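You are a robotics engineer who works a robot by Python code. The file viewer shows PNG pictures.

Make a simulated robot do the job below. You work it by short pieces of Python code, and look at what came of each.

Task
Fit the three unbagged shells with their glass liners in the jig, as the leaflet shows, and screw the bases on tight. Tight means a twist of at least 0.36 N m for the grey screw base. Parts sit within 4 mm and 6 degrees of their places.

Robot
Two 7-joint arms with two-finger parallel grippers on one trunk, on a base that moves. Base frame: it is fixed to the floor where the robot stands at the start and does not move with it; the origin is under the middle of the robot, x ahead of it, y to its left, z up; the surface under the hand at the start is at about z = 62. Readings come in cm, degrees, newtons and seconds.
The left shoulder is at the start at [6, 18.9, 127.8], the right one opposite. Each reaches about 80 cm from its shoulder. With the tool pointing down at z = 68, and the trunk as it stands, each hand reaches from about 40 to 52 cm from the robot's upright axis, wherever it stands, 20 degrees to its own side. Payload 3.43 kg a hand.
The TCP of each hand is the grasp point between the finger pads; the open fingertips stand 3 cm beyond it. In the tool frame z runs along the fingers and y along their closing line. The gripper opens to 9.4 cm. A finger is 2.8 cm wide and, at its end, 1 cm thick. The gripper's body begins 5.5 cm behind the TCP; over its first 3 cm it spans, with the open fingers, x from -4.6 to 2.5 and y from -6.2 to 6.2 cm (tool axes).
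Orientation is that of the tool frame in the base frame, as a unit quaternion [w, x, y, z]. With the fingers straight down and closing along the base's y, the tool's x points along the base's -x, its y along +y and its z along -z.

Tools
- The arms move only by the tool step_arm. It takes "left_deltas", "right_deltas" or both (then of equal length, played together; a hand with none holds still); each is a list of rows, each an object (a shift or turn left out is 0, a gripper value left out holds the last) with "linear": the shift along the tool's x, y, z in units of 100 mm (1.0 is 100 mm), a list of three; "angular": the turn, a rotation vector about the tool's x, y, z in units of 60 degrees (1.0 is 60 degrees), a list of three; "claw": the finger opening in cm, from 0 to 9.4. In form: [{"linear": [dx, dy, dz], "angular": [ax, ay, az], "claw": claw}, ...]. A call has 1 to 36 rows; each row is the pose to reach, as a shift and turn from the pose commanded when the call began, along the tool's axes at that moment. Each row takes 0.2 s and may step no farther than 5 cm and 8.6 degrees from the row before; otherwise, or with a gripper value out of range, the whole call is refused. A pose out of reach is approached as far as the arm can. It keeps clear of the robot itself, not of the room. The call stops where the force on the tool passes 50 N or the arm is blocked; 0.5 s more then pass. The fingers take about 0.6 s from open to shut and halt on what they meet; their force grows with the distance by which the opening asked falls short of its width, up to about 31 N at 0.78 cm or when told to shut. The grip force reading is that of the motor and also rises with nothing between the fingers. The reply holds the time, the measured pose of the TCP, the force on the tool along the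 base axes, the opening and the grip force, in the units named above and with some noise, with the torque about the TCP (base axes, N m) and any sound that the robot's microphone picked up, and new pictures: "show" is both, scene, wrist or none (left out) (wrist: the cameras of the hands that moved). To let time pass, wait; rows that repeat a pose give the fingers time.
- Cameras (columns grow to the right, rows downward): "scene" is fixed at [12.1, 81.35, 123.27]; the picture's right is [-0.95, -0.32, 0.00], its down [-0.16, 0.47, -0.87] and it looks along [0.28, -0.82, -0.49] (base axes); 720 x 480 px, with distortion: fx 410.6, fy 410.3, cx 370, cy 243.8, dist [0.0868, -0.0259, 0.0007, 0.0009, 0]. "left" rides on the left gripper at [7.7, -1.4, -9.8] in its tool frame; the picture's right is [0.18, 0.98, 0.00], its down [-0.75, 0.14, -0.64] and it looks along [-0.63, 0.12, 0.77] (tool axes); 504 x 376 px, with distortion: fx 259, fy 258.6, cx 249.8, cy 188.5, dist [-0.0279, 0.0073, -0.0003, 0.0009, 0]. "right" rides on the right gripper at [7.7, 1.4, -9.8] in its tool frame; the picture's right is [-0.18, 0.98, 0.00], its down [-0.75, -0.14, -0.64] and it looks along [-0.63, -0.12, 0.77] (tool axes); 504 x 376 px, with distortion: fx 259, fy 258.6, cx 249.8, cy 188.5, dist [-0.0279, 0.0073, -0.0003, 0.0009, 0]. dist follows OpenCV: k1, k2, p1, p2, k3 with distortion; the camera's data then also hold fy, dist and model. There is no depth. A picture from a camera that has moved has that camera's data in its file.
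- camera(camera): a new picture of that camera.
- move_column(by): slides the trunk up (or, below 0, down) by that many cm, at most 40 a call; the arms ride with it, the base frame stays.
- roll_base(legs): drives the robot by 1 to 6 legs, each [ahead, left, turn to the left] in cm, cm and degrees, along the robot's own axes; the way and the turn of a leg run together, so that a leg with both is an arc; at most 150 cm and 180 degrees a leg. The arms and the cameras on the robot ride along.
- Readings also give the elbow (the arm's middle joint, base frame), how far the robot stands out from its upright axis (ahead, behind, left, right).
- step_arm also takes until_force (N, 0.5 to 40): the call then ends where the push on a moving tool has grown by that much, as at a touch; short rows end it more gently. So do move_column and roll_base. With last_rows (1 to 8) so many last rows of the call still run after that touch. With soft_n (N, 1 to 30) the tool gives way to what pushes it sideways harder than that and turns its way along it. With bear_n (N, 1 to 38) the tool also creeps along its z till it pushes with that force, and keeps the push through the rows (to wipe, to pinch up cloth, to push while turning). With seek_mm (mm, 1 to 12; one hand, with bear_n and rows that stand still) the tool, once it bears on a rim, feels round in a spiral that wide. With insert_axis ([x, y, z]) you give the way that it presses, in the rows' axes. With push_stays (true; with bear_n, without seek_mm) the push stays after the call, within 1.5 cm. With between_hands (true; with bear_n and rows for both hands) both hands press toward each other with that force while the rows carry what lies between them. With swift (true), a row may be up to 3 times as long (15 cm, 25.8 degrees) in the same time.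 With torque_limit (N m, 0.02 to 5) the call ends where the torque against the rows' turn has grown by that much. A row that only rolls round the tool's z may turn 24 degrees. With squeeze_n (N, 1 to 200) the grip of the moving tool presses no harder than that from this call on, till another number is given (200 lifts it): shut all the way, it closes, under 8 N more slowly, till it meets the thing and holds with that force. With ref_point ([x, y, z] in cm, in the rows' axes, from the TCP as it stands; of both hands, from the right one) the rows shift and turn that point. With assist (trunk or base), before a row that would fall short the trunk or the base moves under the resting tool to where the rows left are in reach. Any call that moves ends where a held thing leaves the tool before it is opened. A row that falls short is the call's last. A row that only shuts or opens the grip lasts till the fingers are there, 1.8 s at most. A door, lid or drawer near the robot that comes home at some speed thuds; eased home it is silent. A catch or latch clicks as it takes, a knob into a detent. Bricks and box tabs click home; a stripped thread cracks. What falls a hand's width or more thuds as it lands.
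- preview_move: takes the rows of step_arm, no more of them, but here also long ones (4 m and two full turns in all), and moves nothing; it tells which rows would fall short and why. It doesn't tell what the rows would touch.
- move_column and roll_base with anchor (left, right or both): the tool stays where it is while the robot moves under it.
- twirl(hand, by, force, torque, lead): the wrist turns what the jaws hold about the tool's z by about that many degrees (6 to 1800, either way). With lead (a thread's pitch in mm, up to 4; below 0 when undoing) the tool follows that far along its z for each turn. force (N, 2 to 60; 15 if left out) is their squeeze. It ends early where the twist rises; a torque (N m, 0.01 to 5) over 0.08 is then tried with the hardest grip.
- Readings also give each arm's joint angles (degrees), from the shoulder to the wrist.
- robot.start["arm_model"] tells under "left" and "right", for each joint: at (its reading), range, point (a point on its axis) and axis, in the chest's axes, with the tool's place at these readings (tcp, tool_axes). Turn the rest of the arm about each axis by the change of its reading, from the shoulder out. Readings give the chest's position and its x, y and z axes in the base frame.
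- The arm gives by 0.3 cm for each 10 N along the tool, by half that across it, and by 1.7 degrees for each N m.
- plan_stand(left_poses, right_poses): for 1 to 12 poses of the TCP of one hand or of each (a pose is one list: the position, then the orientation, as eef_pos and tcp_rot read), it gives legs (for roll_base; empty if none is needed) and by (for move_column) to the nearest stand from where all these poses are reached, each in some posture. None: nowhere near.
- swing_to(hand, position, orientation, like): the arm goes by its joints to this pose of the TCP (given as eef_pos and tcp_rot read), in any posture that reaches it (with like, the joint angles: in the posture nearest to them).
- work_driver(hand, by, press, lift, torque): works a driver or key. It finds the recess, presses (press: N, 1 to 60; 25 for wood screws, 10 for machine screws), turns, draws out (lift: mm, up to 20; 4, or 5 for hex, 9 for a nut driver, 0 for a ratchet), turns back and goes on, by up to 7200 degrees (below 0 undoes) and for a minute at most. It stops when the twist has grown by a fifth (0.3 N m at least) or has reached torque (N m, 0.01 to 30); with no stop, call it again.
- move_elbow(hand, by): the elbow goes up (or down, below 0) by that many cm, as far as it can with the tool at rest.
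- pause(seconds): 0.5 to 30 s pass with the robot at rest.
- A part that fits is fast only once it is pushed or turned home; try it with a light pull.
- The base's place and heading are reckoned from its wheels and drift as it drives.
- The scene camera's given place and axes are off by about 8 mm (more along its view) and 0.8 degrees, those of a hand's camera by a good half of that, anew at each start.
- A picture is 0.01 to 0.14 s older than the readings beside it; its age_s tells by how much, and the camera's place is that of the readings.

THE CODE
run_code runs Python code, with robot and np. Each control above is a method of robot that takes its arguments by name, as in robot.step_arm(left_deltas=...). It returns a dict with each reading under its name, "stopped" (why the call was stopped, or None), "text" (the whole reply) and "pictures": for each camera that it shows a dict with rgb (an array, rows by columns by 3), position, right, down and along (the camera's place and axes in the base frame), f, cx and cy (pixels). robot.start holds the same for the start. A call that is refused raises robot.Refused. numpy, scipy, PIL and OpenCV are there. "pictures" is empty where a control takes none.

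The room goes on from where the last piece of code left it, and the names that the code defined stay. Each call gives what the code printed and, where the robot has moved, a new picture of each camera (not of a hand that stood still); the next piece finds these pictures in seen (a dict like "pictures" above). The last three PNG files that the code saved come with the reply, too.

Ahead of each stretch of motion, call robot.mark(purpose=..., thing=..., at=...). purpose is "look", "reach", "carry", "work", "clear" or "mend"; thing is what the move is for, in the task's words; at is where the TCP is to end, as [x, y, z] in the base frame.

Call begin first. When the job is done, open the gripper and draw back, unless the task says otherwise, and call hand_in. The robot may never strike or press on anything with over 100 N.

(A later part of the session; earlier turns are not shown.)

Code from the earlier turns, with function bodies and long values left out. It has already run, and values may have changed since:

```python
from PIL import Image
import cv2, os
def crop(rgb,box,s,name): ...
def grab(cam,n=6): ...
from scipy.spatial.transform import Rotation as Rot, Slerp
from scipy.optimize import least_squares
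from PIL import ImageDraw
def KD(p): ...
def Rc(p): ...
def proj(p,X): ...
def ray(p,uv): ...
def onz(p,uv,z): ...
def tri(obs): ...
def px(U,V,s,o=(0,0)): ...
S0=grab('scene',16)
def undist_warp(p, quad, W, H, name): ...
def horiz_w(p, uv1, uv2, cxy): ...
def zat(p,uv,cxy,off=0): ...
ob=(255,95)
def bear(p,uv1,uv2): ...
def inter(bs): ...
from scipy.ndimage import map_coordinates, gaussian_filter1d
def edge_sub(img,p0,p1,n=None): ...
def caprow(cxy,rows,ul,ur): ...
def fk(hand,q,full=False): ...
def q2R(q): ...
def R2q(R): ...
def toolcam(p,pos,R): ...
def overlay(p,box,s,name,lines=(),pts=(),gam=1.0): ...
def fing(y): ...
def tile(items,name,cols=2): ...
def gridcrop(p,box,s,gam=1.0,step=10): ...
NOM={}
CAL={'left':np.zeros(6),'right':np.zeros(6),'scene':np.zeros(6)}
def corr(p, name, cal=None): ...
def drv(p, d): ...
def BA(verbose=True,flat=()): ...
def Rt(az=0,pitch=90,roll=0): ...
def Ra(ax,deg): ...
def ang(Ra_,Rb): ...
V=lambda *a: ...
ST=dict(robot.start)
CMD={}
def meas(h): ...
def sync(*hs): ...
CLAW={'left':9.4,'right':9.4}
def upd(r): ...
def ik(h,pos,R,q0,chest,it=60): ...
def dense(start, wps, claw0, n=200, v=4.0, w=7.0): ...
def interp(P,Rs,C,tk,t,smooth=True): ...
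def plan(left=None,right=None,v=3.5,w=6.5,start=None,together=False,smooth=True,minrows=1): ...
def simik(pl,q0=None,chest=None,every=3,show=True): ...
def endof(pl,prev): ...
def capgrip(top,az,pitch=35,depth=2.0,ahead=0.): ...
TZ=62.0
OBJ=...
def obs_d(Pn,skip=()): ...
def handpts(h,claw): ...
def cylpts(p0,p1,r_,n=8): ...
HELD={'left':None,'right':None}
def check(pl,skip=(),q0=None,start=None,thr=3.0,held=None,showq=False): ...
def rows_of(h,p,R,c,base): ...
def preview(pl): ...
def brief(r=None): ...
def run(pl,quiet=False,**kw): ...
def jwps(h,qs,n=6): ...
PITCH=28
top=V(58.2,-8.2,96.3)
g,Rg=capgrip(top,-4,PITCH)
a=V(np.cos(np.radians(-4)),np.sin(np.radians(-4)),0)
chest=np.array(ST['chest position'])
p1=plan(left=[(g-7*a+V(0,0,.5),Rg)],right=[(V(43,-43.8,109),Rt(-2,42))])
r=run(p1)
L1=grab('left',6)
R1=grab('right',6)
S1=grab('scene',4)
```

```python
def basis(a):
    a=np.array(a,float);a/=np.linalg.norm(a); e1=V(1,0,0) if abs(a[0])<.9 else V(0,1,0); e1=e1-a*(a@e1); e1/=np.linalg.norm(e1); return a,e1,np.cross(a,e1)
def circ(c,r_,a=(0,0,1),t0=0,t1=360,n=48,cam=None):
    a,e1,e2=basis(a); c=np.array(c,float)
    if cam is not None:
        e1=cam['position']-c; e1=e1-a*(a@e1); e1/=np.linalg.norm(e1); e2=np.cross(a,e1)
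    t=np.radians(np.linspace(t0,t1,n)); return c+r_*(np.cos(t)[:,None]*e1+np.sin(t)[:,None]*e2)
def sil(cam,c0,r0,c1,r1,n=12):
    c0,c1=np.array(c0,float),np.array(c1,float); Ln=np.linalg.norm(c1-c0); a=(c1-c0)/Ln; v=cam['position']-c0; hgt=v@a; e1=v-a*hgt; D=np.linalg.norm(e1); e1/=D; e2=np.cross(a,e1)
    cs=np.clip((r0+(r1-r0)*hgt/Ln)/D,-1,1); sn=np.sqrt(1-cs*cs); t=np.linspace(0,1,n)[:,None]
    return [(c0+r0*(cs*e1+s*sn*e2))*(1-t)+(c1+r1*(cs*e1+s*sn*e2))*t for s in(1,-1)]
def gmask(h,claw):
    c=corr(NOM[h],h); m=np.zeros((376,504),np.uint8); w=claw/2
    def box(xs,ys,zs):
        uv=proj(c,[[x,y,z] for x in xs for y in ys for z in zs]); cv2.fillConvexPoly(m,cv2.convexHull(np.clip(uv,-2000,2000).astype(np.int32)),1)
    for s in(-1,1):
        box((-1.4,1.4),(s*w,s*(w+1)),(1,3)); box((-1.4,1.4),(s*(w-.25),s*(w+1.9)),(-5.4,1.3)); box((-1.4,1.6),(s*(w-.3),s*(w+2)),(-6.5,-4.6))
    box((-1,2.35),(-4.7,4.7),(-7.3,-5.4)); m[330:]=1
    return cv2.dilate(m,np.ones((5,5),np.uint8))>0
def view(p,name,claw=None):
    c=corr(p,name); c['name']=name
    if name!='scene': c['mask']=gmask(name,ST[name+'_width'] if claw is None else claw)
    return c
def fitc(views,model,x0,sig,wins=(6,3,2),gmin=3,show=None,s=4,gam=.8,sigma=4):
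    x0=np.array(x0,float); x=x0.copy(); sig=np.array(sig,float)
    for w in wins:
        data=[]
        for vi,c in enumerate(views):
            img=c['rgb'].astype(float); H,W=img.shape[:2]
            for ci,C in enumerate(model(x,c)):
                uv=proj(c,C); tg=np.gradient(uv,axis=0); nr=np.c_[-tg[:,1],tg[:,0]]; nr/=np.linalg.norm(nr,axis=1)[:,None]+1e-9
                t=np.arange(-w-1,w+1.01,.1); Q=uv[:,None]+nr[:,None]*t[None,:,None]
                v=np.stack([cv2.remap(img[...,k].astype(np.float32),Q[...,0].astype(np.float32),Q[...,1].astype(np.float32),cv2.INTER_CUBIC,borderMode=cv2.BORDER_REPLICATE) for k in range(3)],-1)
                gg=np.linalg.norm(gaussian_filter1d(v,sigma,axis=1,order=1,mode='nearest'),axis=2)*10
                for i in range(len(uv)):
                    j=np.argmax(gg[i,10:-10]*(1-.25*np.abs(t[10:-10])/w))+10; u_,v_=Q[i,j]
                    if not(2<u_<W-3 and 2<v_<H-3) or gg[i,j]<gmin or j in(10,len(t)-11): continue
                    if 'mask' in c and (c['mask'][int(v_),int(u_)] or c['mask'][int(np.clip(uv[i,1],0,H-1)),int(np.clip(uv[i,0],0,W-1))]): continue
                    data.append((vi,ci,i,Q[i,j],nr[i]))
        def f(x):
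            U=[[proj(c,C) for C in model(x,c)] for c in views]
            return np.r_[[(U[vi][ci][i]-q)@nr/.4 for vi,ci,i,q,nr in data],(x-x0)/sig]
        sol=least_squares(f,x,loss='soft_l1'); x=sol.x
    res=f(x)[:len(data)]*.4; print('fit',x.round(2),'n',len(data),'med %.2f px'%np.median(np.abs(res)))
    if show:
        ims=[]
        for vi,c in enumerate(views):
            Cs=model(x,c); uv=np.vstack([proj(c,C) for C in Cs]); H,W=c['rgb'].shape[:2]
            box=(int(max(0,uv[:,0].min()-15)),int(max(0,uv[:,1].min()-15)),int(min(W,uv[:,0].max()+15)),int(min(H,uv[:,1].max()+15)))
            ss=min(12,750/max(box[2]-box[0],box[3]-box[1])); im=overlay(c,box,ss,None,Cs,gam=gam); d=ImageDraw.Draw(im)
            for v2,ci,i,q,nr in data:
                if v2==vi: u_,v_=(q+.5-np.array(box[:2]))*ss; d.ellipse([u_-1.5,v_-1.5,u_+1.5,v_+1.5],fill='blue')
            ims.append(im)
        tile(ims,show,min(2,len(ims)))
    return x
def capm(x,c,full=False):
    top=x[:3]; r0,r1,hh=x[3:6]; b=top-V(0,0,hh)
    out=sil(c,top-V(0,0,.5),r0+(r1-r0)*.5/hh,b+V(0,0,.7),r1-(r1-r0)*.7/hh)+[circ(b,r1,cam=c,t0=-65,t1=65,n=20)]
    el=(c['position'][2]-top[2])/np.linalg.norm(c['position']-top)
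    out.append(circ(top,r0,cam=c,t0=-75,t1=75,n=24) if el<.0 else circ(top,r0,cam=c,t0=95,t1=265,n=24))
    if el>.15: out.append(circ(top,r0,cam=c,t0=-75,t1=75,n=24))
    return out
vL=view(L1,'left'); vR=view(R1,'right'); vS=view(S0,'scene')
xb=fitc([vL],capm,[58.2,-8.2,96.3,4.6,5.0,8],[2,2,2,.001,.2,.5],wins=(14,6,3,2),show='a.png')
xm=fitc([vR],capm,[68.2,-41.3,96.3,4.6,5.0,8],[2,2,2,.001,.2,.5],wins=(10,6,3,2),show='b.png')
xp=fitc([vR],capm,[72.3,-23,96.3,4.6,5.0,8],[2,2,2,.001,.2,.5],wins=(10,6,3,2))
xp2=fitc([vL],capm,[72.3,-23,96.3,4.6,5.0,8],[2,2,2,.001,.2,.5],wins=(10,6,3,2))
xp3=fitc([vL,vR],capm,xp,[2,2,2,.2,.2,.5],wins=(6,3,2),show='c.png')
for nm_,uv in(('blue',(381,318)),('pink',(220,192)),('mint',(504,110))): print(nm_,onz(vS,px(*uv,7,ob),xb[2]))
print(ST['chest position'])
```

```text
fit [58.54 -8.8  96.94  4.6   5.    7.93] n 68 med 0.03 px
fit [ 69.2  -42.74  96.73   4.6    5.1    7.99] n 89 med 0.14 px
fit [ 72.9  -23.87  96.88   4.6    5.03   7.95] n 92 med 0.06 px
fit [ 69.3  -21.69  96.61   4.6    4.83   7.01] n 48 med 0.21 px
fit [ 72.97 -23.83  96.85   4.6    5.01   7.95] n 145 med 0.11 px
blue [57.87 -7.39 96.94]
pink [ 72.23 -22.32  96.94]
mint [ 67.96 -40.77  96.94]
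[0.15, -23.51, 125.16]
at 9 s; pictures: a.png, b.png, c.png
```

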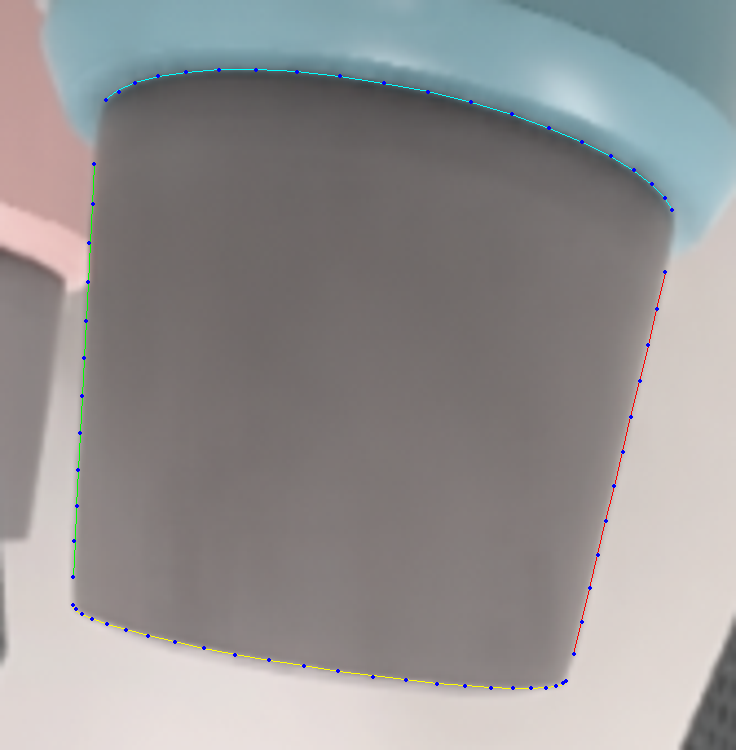

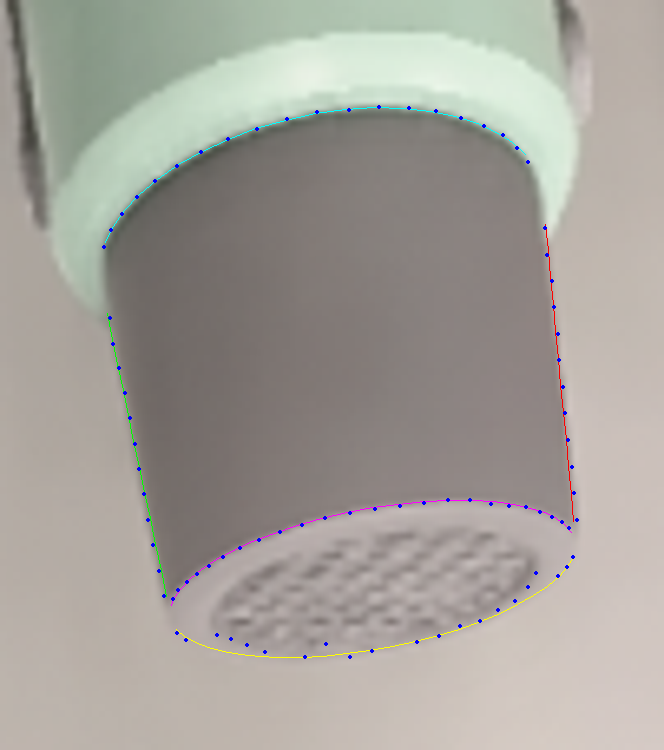

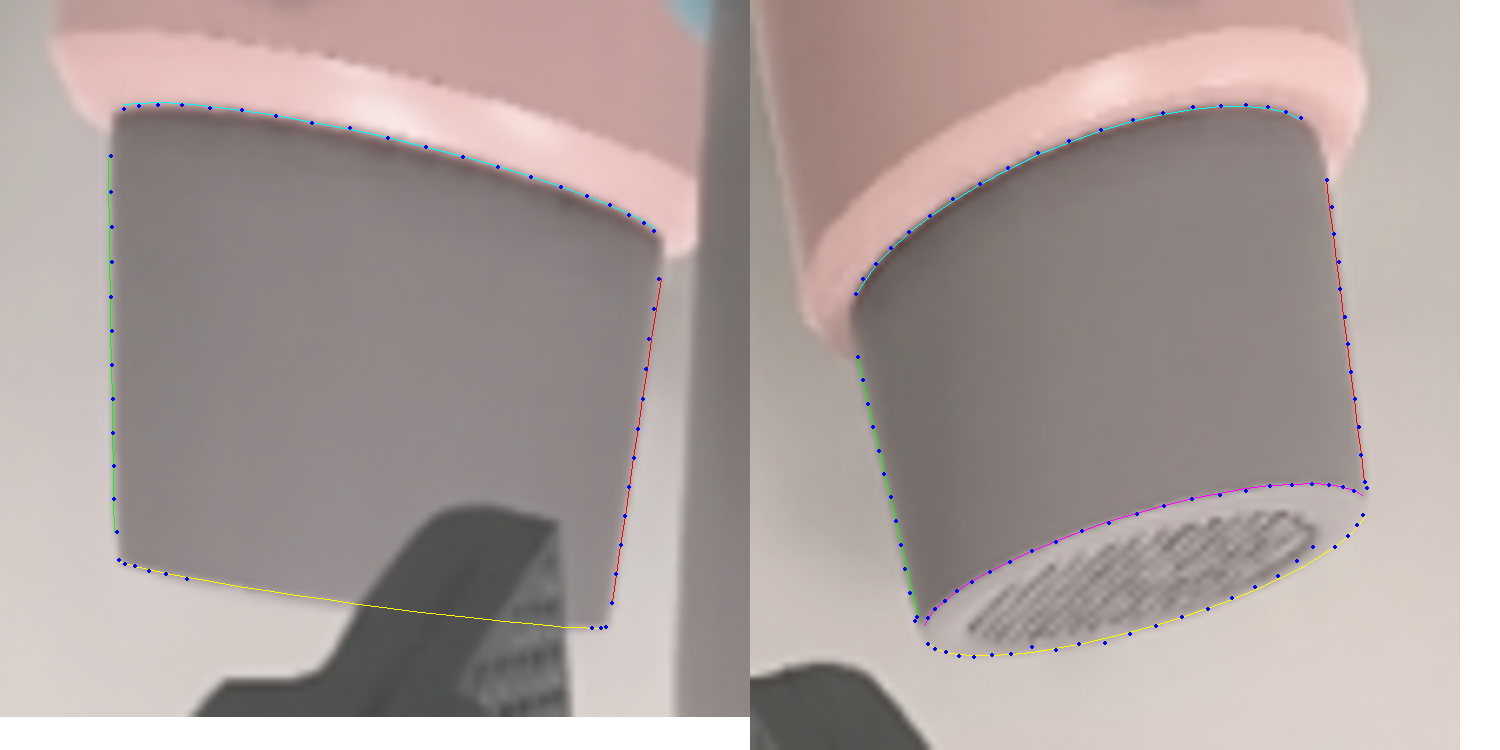

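```python
for h,sg in(('left',1),('right',-1)):
    rt=V(.1839*sg,.9829,0); al=V(-.6317,.1177*sg,.7662); rt/=np.linalg.norm(rt); al-=rt*(rt@al); al/=np.linalg.norm(al)
    NOM[h].update(right=rt,along=al,down=np.cross(al,rt))
cal,g_,d_,X_=BA(False,flat=[('jigc_fl','jigc_nl','jigc_nr'),('ring1','ring2'),('base1','base3')]); CAL.update(cal); print(CAL)
def toolpose(p,h):
    R=Rc(p).T@Rc(NOM[h]); return p['position']-R@NOM[h]['position'],R
for h,p in(('left',L1),('right',R1)):
    tp,tR=toolpose(p,h); print(h,tp-CMD[h][0],meas(h)[0]-CMD[h][0],np.degrees(Rot.from_matrix(tR@CMD[h][1].T).as_rotvec()))
for k in OBJ: OBJ[k]=[(x+.5,y-1.0,r_,z0,z1+.4) for x,y,r_,z0,z1 in OBJ[k]]
CAPS=[2,2,2,.001,.001,.001]
vL=view(L1,'left'); xb=fitc([vL],capm,[58.5,-8.8,96.9,4.6,5.0,8],CAPS,wins=(3,2))
g,Rg=capgrip(xb[:3],-4,PITCH,1.8,.1)
pl=plan(left=[(g-2.2*a,Rg)],v=2.0); r=run(pl)
L2=grab('left',3); vL=view(L2,'left'); xb2=fitc([vL],capm,xb,CAPS,wins=(5,3,2),show='a.png')
tp,tR=toolpose(L2,'left'); print('cap in tool',tR.T@(xb2[:3]-tp),'want',Rg.T@(xb[:3]-(g-2.2*a)),tp-CMD['left'][0])
```

```text
{'left': array([ 0.6 , -0.31, -0.09, -0.01,  0.17,  0.25]), 'right': array([0.28, 0.02, 0.59, 0.11, 0.3 , 0.41]), 'scene': array([-0.13,  0.21, -0.99,  0.36,  0.14,  0.24])}
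left [ 0.13 -0.19 -0.  ] [-0.05  0.06 -0.04] [-0.06  0.12 -0.15]
right [-0.17  0.18  0.1 ] [-0.2   0.1  -0.04] [-0.05  0.3   0.21]
fit [58.62 -8.85 96.96  4.6   5.    8.  ] n 68 med 0.14 px
t 10.6 stopped None
  left [54.48 -8.61 97.63] dcmd [-0.04 -0.04 -0.13] 0.2deg F [0.2, 0.3, -0.6] T [0.01, -0.04, 0.0] w 9.41 0.1 q [-5, 25, 76, 68, 1, -51, 0]
  right [ 42.8  -43.7  108.97] dcmd [-0.2   0.1  -0.03] 0.4deg F [0.3, -0.7, 0.8] T [-0.01, 0.02, 0.0] w 9.39 0.1 q [2, 10, 36, 131, 0, -44, 0]
  > left joints allow a turn about the tool's z of: [170.0, -170.0]
fit [58.5  -8.78 96.99  4.6   5.    8.  ] n 48 med 0.19 px
cap in tool [-1.23  0.18  3.97] want [-1.23 -0.    4.01] [-0.1  -0.1   0.01]
at 11 s; pictures: scene, left, a.png
```

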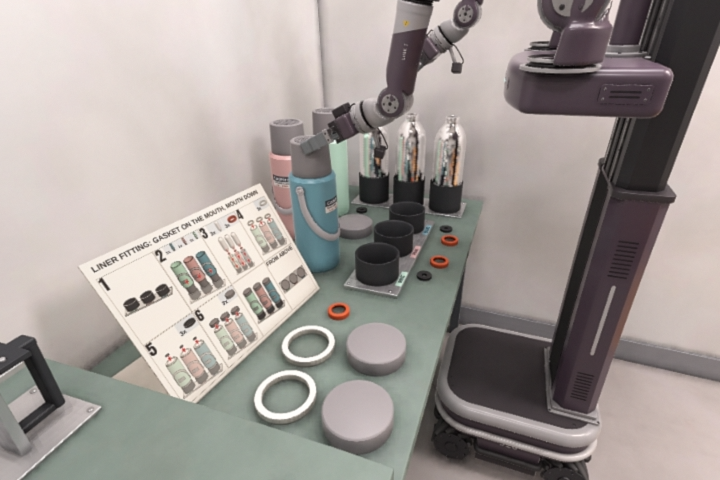

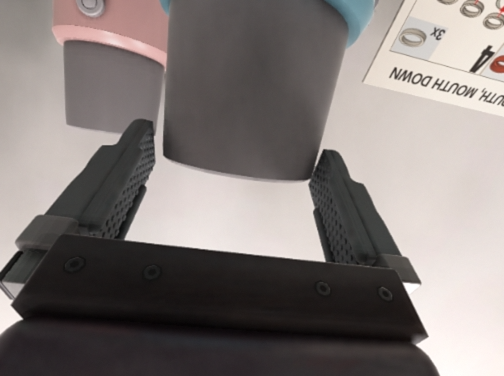

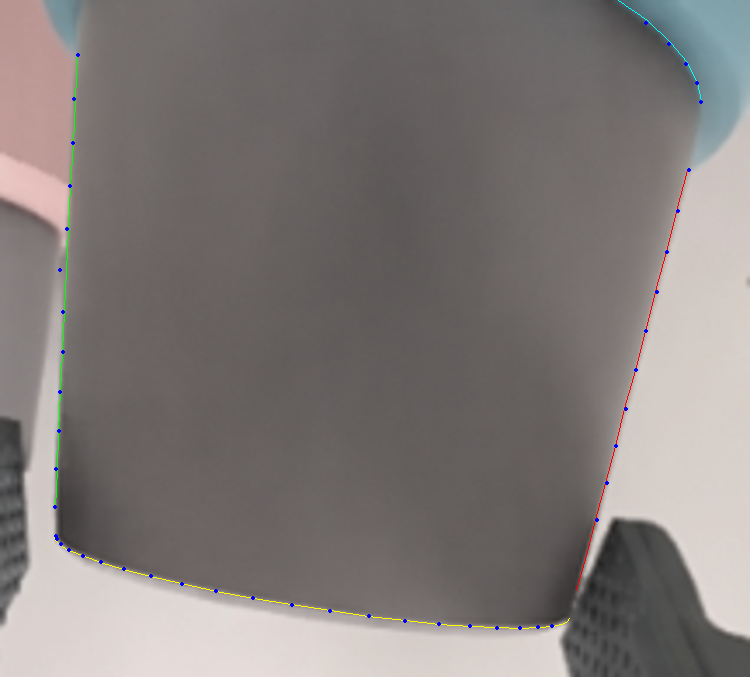

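```python
def capm(x,c):
    top=x[:3]; r0,r1,hh=x[3:6]; b=top-V(0,0,hh)
    out=sil(c,top-V(0,0,.5),r0+(r1-r0)*.5/hh,b+V(0,0,.7),r1-(r1-r0)*.7/hh)+[circ(b,r1,cam=c,t0=-65,t1=65,n=20),circ(top,r0,cam=c,t0=-65,t1=65,n=24)]
    return out
def cview(p,h,claw=None):
    # hand picture placed by the commanded tool pose (free of reading noise)
    c=dict(p); P_,R_=CMD[h]; n=NOM[h]
    c['position']=P_+R_@n['position']
    for k in('right','down','along'): c[k]=R_@n[k]
    return view(c,h,claw)
vL=cview(L2,'left'); xb2=fitc([vL],capm,xb,CAPS,wins=(5,3,2))
g,Rg=capgrip(xb2[:3],-4,PITCH,1.8,.1); print(g-CMD['left'][0])
pl=plan(left=[(g,Rg)],v=1.0); r=run(pl)
L3=grab('left',3); vL=cview(L3,'left'); xb3=fitc([vL],capm,xb2,CAPS,wins=(5,3,2),show='a.png')
print('cap in tool',Rg.T@(xb3[:3]-g),'want',Rg.T@(xb2[:3]-g))
```

```text
fit [58.6  -8.66 96.98  4.6   5.    8.  ] n 49 med 0.13 px
[2.17 0.04 0.02]
t 11.8 stopped None
  left [56.75 -8.64 97.58] dcmd [ 0.06 -0.11 -0.2 ] 0.2deg F [-0.5, -0.3, -0.2] T [-0.03, 0.0, 0.0] w 9.41 0.1 q [-5, 28, 72, 64, 1, -47, 0]
  right [ 42.81 -43.7  108.96] dcmd [-0.19  0.1  -0.04] 0.4deg F [-0.3, -0.1, -0.6] T [0.0, 0.04, -0.01] w 9.39 0.0 q [2, 10, 36, 131, 0, -44, 0]
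  > left joints allow a turn about the tool's z of: [170.0, -170.0]
fit [59.48 -8.62 97.03  4.6   5.    8.  ] n 33 med 0.24 px
cap in tool [-0.65  0.1   2.81] want [-0.19 -0.    2.07]
at 12 s; pictures: scene, left, a.png
```

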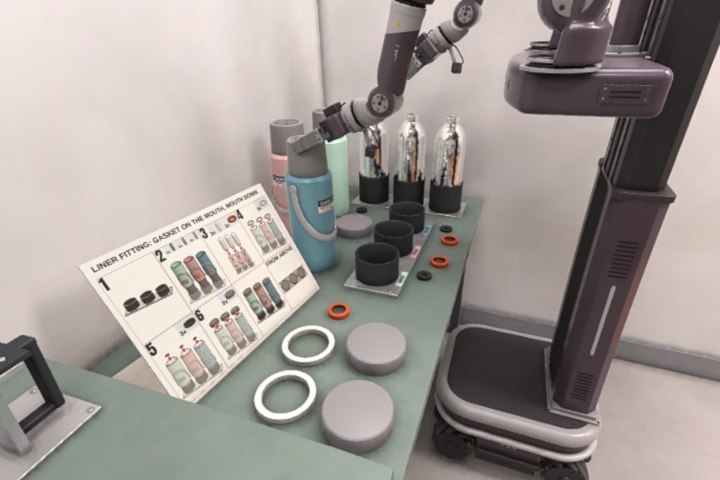

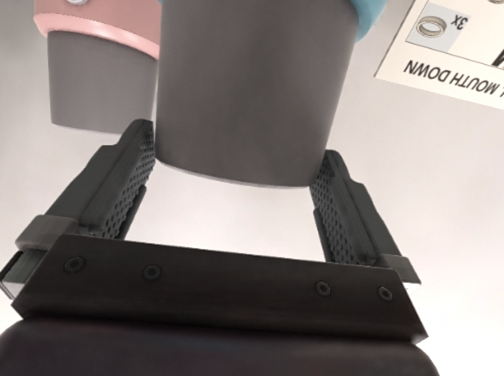

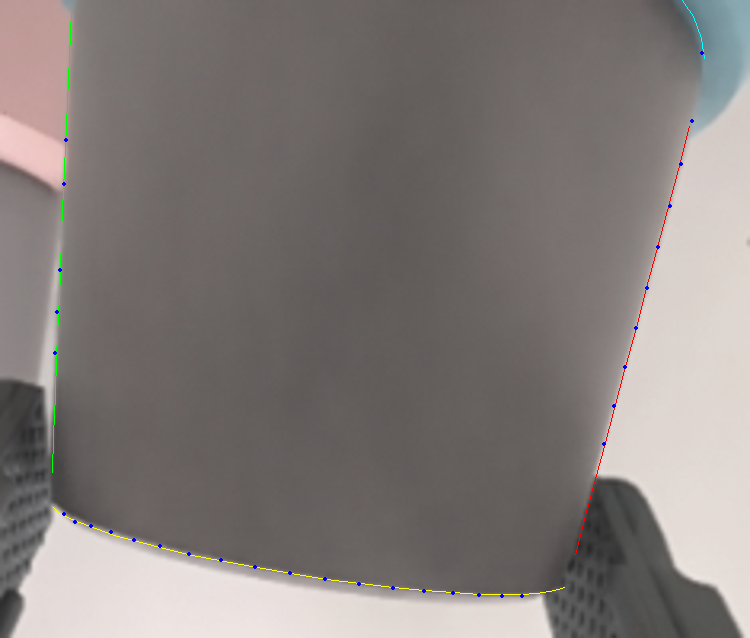

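```python
def claw(h,w,n=1,**kw):
    p,R=CMD[h]; return run({h:(np.array([p]*n),np.array([R]*n),np.array([w]*n))},**kw)
r=claw('left',0,1)
L4=grab('left',3); vL=cview(L4,'left'); xb4=fitc([vL],capm,xb3,CAPS,wins=(5,3,2)); print('cap in tool',Rg.T@(xb4[:3]-g))
if ST['left_width']>8.6:
    robot.mark(purpose='carry',thing='blue shell',at=[45,4,112])
    r=run(plan(left=[(g+V(-.3,0,3),Rg)],v=1.2))
    L5=grab('left',3); vL=cview(L5,'left'); xb5=fitc([vL],capm,xb4+[-.3,0,3,0,0,0],CAPS,wins=(5,3,2),show='a.png'); print('cap in tool',Rg.T@(xb5[:3]-CMD['left'][0]))
```

```text
t 12.7 stopped None
  left [56.77 -8.49 97.69] dcmd [ 0.08  0.04 -0.09] 0.2deg F [0.4, 0.4, -0.8] T [-0.09, -0.1, 0.01] w 9.3 31.0 q [-4, 28, 73, 64, 0, -48, 0]
  right [ 42.82 -43.7  108.96] dcmd [-0.18  0.1  -0.04] 0.4deg F [-0.1, -0.5, 1.1] T [-0.02, -0.01, -0.02] w 9.39 0.1 q [2, 10, 36, 131, 0, -44, 0]
  > left_mean force: [-0.22, 0.03, 0.31]
  > right_mean force: [-0.03, -0.02, -0.05]
  > left joints allow a turn about the tool's z of: [170.0, -170.0]
fit [59.52 -8.63 97.02  4.6   5.    8.  ] n 39 med 0.26 px
cap in tool [-0.65  0.09  2.85]
t 14.1 stopped None
  left [ 56.35  -8.61 100.78] dcmd [-0.04 -0.08 -0.  ] 0.2deg F [-0.4, 0.3, -2.9] T [0.0, 0.09, -0.03] w 9.3 31.2 q [-5, 21, 73, 70, 1, -45, 0]
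  right [ 42.83 -43.7  108.96] dcmd [-0.17  0.1  -0.04] 0.5deg F [-0.2, 0.6, 0.3] T [0.0, 0.0, -0.03] w 9.39 0.0 q [2, 10, 36, 131, 0, -44, 0]
  > left joints allow a turn about the tool's z of: [170.0, -170.0]
fit [ 59.22  -8.64 100.02   4.6    5.     8.  ] n 39 med 0.30 px
cap in tool [-0.65  0.09  2.85]
at 14 s; pictures: scene, left, a.png
```

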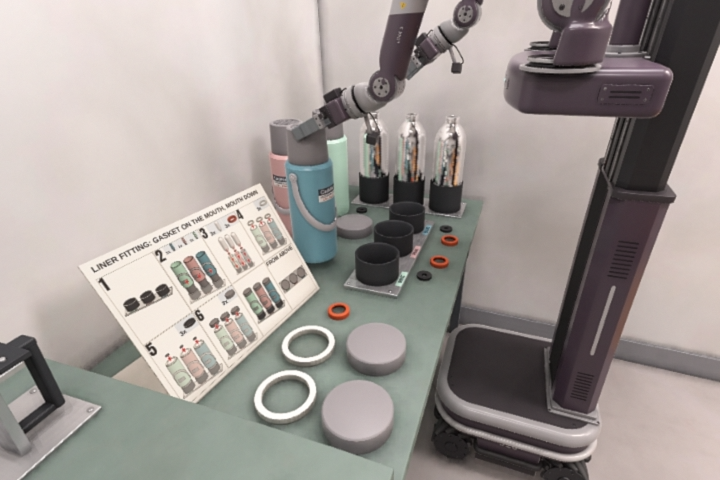

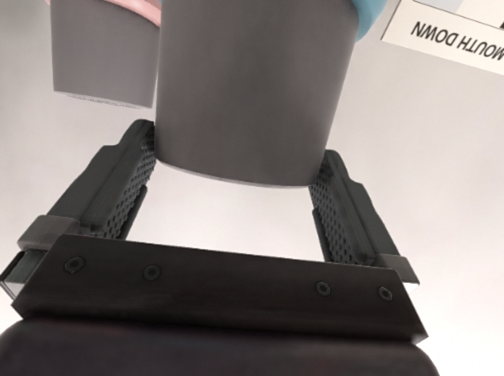

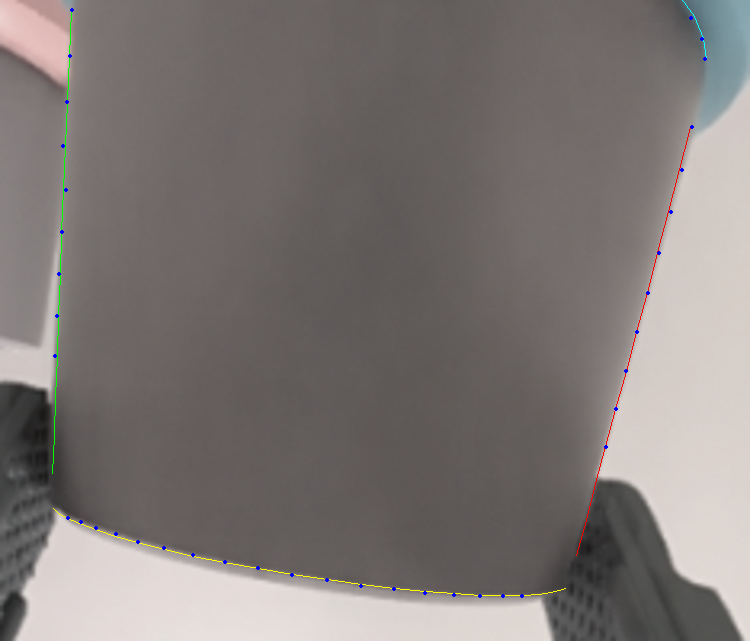

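```python
SL=34.9
def shellpts(top,u):
    return np.r_[cylpts(top,top+u*8,5,3),cylpts(top+u*9,top+u*SL,6.2,8)]
ct=V(-.65,.09,2.85); ut=Rg.T@V(0,0,-1)
OBJ.pop('blue',None); HELD['left']=shellpts(ct,ut)
def Apose(top,az,roll,ct): R=Ra('z',az)@Ra('x',roll)@Rt(0,PITCH); return np.array(top,float)-R@ct,R
pA1=plan(left=[Apose((55,-4,101.5),-6,-20,ct),Apose((52,2,103),-8,-48,ct)],w=6); q1=check(pA1,showq=3); s1=endof(pA1,CMD)
Aend=Apose((51,10,111),-10,-90,ct); u=Aend[1]@ut; rim=Aend[0]+Aend[1]@ct+u*SL; print('rim',rim,u)
RB=Rt(80,0,90); pinch=rim+V(0,0,5.85)-u*2.5
chest=np.array(ST['chest position'])
qpre=ik('right',pinch+u*11,RB,[15,40,40,80,-100,-95,110],chest)[0]; print(qpre)
qn=np.array(ST['right_joint angles'])
pA2=plan(left=[Aend],right=jwps('right',[qn,qpre],5)[:-1]+[(pinch+u*11,RB,4.5)],start=s1); q2=check(pA2,q0=q1,start=s1,showq=4)
```

```text
left 0 [ 56.  -8. 101.] [ -3.  21.  73.  70.  -2. -46.   3.] 0.0 0.0
left 3 [ 52.  -4. 102.] [ 11.  16.  75.  77. -30. -53.  27.] 0.0 0.0
left 6 [ 50.   0. 103.] [ 25.  20.  71.  79. -53. -60.  48.] 0.0 0.0
left 9 [ 49.   3. 104.] [ 33.  26.  66.  77. -66. -67.  63.] 0.0 0.0
rows 10 ikerr {'left': [0.0, 0.0]} near {('left', 'held', 'cupP'): (2.0, 4)}
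rim [ 44.94 -24.37 111.  ] [-0.17 -0.98 -0.  ]
[ 17.34  28.25  42.68  90.57 -96.95 -92.39 108.46]
left 0 [ 49.   3. 104.] [ 33.  26.  66.  77. -67. -67.  64.] 0.0 0.0
right 0 [ 44. -43. 109.] [  3.  10.  37. 129.  -3. -45.   3.] 0.0 0.0
left 4 [ 49.   5. 105.] [ 38.  28.  62.  76. -74. -71.  75.] 0.0 0.0
right 4 [ 49. -39. 113.] [  6.  16.  36. 121. -27. -57.  30.] 0.0 0.0
left 8 [ 49.   7. 107.] [ 41.  31.  58.  75. -80. -76.  86.] 0.0 0.0
right 8 [ 50. -35. 115.] [ 10.  23.  33. 115. -49. -70.  54.] 0.0 0.0
left 12 [ 49.   9. 109.] [ 44.  34.  54.  73. -83. -81.  97.] 0.0 0.0
right 12 [ 49. -33. 117.] [ 13.  30.  29. 109. -71. -81.  77.] 0.0 0.0
left 16 [ 48.  11. 111.] [ 47.  37.  51.  72. -85. -87. 108.] 0.0 0.0
right 16 [ 45. -33. 117.] [ 17.  37.  25. 104. -91. -89.  98.] 0.0 0.0
left 18 [ 48.  11. 111.] [ 47.  38.  50.  71. -86. -88. 111.] 0.0 0.0
right 18 [ 43. -33. 117.] [ 17.  38.  24. 103. -97. -92. 104.] 0.0 0.0
rows 19 ikerr {'left': [0.0, 0.0], 'right': [0.0, 0.0]} near {}
at 14 s; pictures: none, as the robot has not moved
```

```python
pA1=plan(left=[Apose((56,-4,103),-6,-20,ct),Apose((53,2,105.5),-8,-48,ct)],w=5.5); check(pA1); preview(pA1); r=run(pA1)
def tview(h,n=3):
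    p=grab(h,n); c=dict(NOM[h]); c['rgb']=p['rgb']; return view(c,h)
def capt(x,c):
    top=x[:3]; u=Rot.from_rotvec(np.radians([x[3],x[4],0])).as_matrix()@ut; b=top+u*8
    return sil(c,top+u*.5,4.625,b-u*.7,4.965)+[circ(b,5,u,cam=c,t0=-65,t1=65,n=20),circ(top,4.6,u,cam=c,t0=-65,t1=65,n=24)]
c0=dict(NOM['left']);c0['rgb']=L5['rgb']; x5=fitc([view(c0,'left')],capt,[*ct,0,0],[1,1,1,5,5],wins=(4,2))
x6=fitc([tview('left')],capt,x5,[1,1,1,5,5],wins=(6,3,2),show='a.png')
```

```text
rows 11 ikerr {'left': [0.0, 0.0]} near {}
PREVIEW every row is in reach
t 16.9 stopped None
  left [ 50.25   3.01 106.03] dcmd [-0.03  0.11 -0.05] 0.3deg F [1.1, -0.7, -2.1] T [0.32, 0.04, 0.01] w 9.28 30.3 q [32, 22, 62, 81, -67, -66, 65]
  right [ 42.95 -43.7  108.91] dcmd [-0.05  0.1  -0.09] 0.4deg F [-0.2, 0.3, -0.3] T [0.01, -0.01, -0.01] w 9.39 0.1 q [2, 10, 36, 131, 0, -44, 0]
  > left joints allow a turn about the tool's z of: [250.0, -110.0]
fit [-0.66  0.03  2.81 -1.51 -0.4 ] n 37 med 0.17 px
fit [-0.73  0.01  2.86 -2.74  0.32] n 37 med 0.07 px
at 17 s; pictures: scene, left, a.png
```

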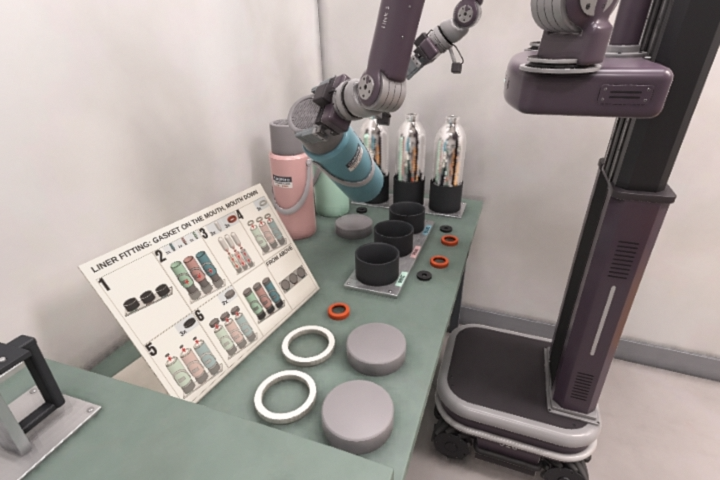

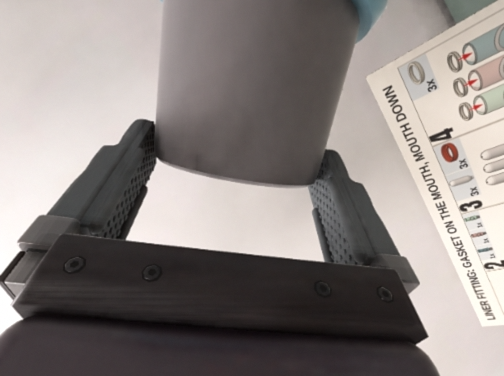

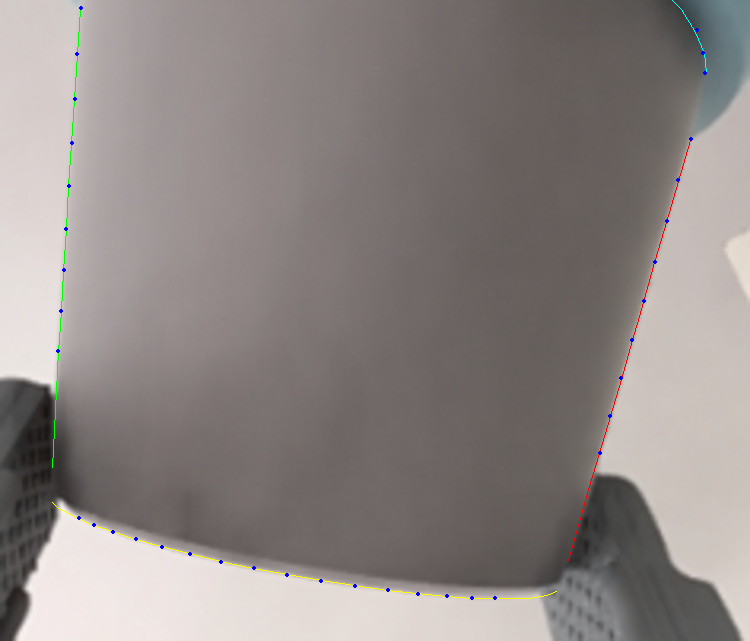

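```python
qn=np.array(ST['right_joint angles'])
pA2=plan(left=[Aend],right=jwps('right',[qn,qpre],5)[:-1]+[(pinch+u*11,RB,4.5)]); check(pA2); preview(pA2); r=run(pA2)
x7=fitc([tview('left')],capt,x6,[1,1,1,5,5],wins=(6,3,2))
R2=grab('right',4); crop(R2['rgb'],(0,0,504,376),3,'a.png')
```

```text
rows 19 ikerr {'left': [0.0, 0.0], 'right': [0.0, 0.0]} near {}
PREVIEW every row is in reach
t 21.9 stopped None
  left [ 48.26  11.25 110.96] dcmd [-0.09  0.01 -0.13] 0.3deg F [-0.7, 0.5, -2.7] T [0.35, 0.01, 0.01] w 9.28 30.9 q [48, 38, 48, 74, -86, -89, 110]
  right [ 43.3  -32.71 116.84] dcmd [-0.16  0.03 -0.01] 0.3deg F [-0.5, 0.2, 0.6] T [0.0, 0.02, -0.01] w 4.52 0.1 q [17, 37, 24, 104, -97, -92, 104]
  > left joints allow a turn about the tool's z of: [300.0, -60.0]
  > right joints allow a turn about the tool's z of: [70.0, -290.0]
fit [-0.73  0.03  2.9  -2.56  0.69] n 37 med 0.07 px
at 22 s; pictures: scene, right, left, a.png
```

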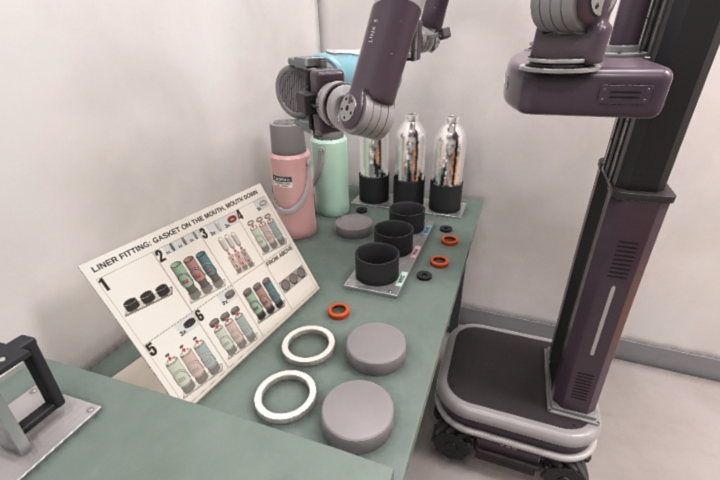

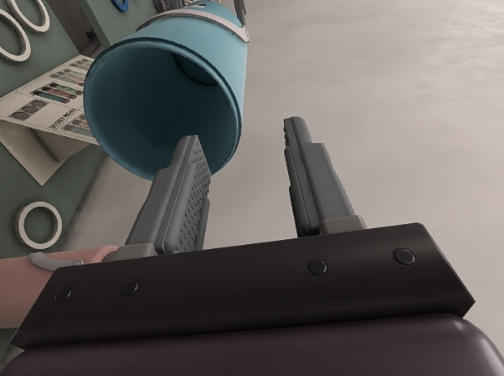

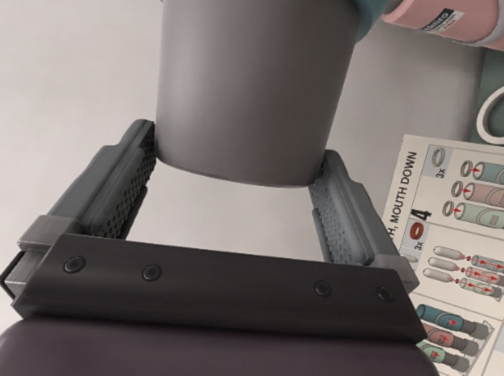

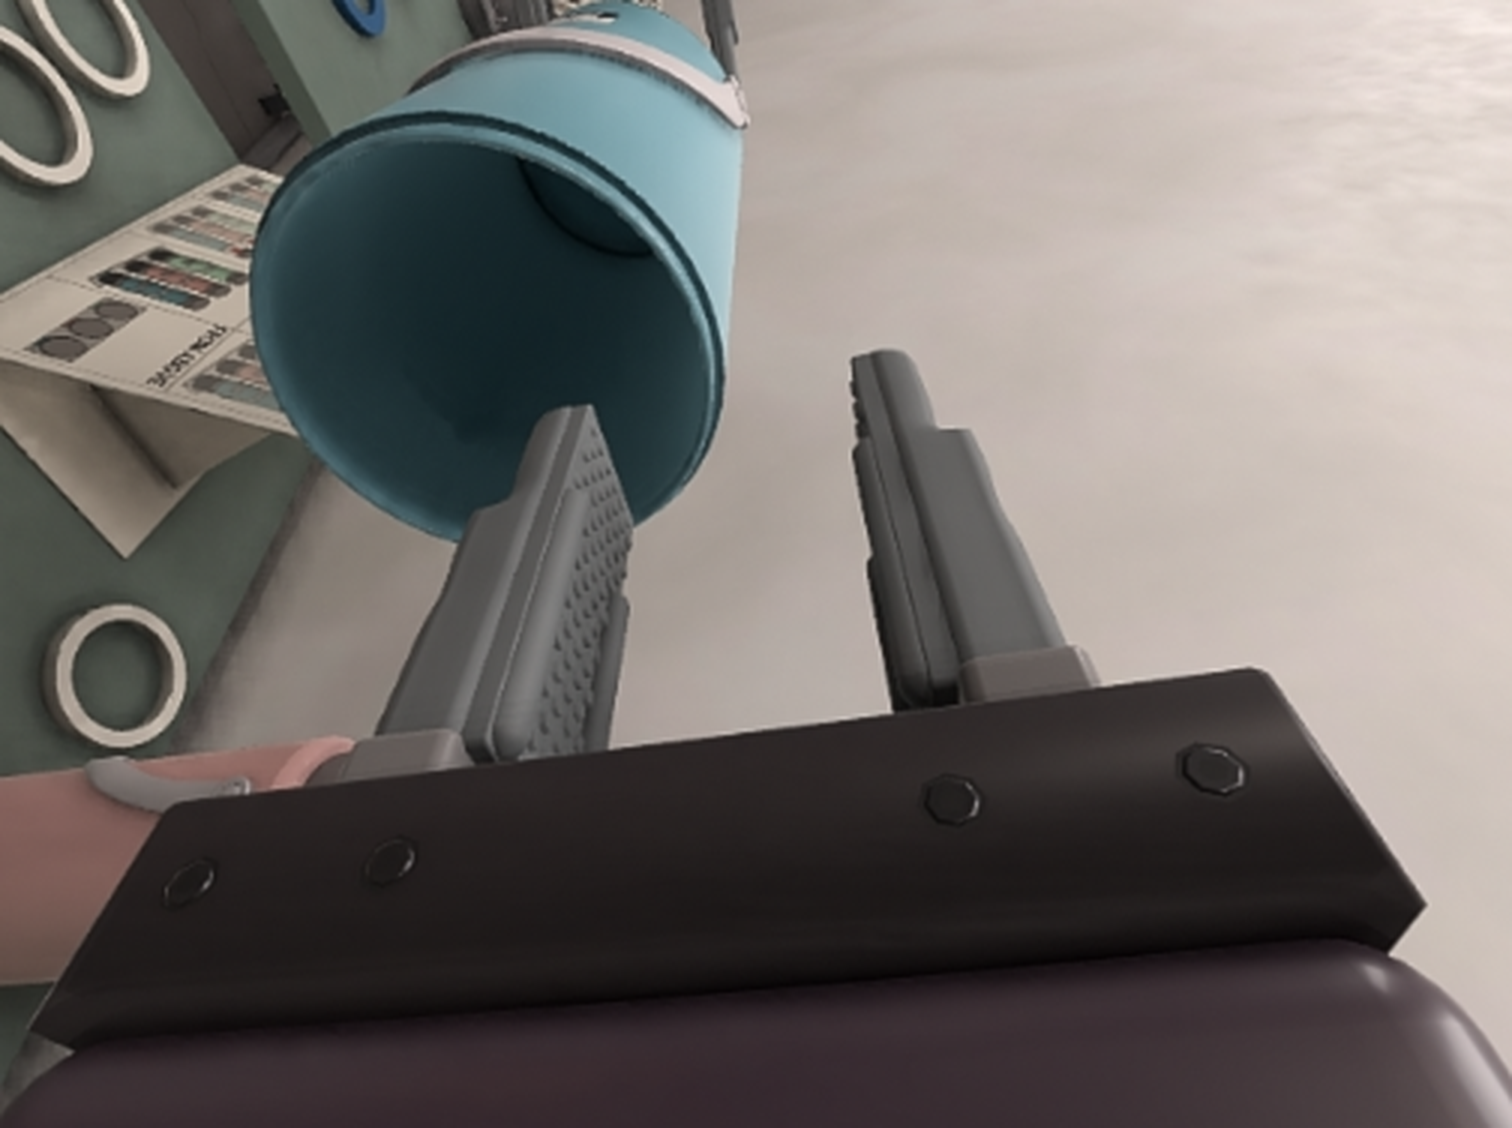

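```python
Lx=grab('left',10)
im=Image.fromarray(Lx['rgb']).crop((380,130,504,376)).resize((124*7,246*7),Image.LANCZOS).rotate(90,expand=True); im.save('b.png')
PA,RA=CMD['left']; topw=PA+RA@x7[:3]; uw=RA@Rot.from_rotvec(np.radians([x7[3],x7[4],0])).as_matrix()@ut; print(topw,uw,topw+uw*SL)
vR=cview(R2,'right')
def rimm(x,c):
    rc=x[:3]; u=(rc-topw)/np.linalg.norm(rc-topw); R_=x[3]
    return sil(c,rc-u*1.5,R_,rc-u*12,R_)[0:1]+[circ(rc-u*x[4],R_,u,cam=c,t0=-60,t1=60,n=24),circ(rc,x[5],u,cam=c,t0=100,t1=260,n=24)]
# rough rim centre from hand-picked outline points
uvs=[px(*q,3) for q in [(450,112),(560,135),(670,235),(722,360),(700,470),(640,522),(440,537),(330,470),(262,350),(255,260),(330,145)]]
def f(x):
    u=(x-topw)/np.linalg.norm(x-topw); d=ray(vR,uvs); t=((x-vR['position'])@u)/(d@u); return np.linalg.norm(vR['position']+d*t[:,None]-x,axis=1)-5.95
s=least_squares(f,topw+uw*SL); print(s.x,s.fun,np.linalg.norm(s.x-topw)); rc0=s.x
u0=(rc0-topw)/np.linalg.norm(rc0-topw)
overlay(vR,(60,0,300,200),6,'a.png',[circ(rc0,5.95,u0,n=90)]+sil(vR,rc0,6,rc0-u0*26,6),gam=.7)
```

```text
[ 51.09  10.03 111.06] [-0.19 -0.98 -0.02] [ 44.6  -24.26 110.34]
[ 45.35 -23.78 110.42] [ 0.03  0.15 -0.05 -0.04  0.01 -0.13  0.09  0.13 -0.1  -0.1  -0.06] 34.29855514164844
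at 22 s; pictures: b.png, a.png
```

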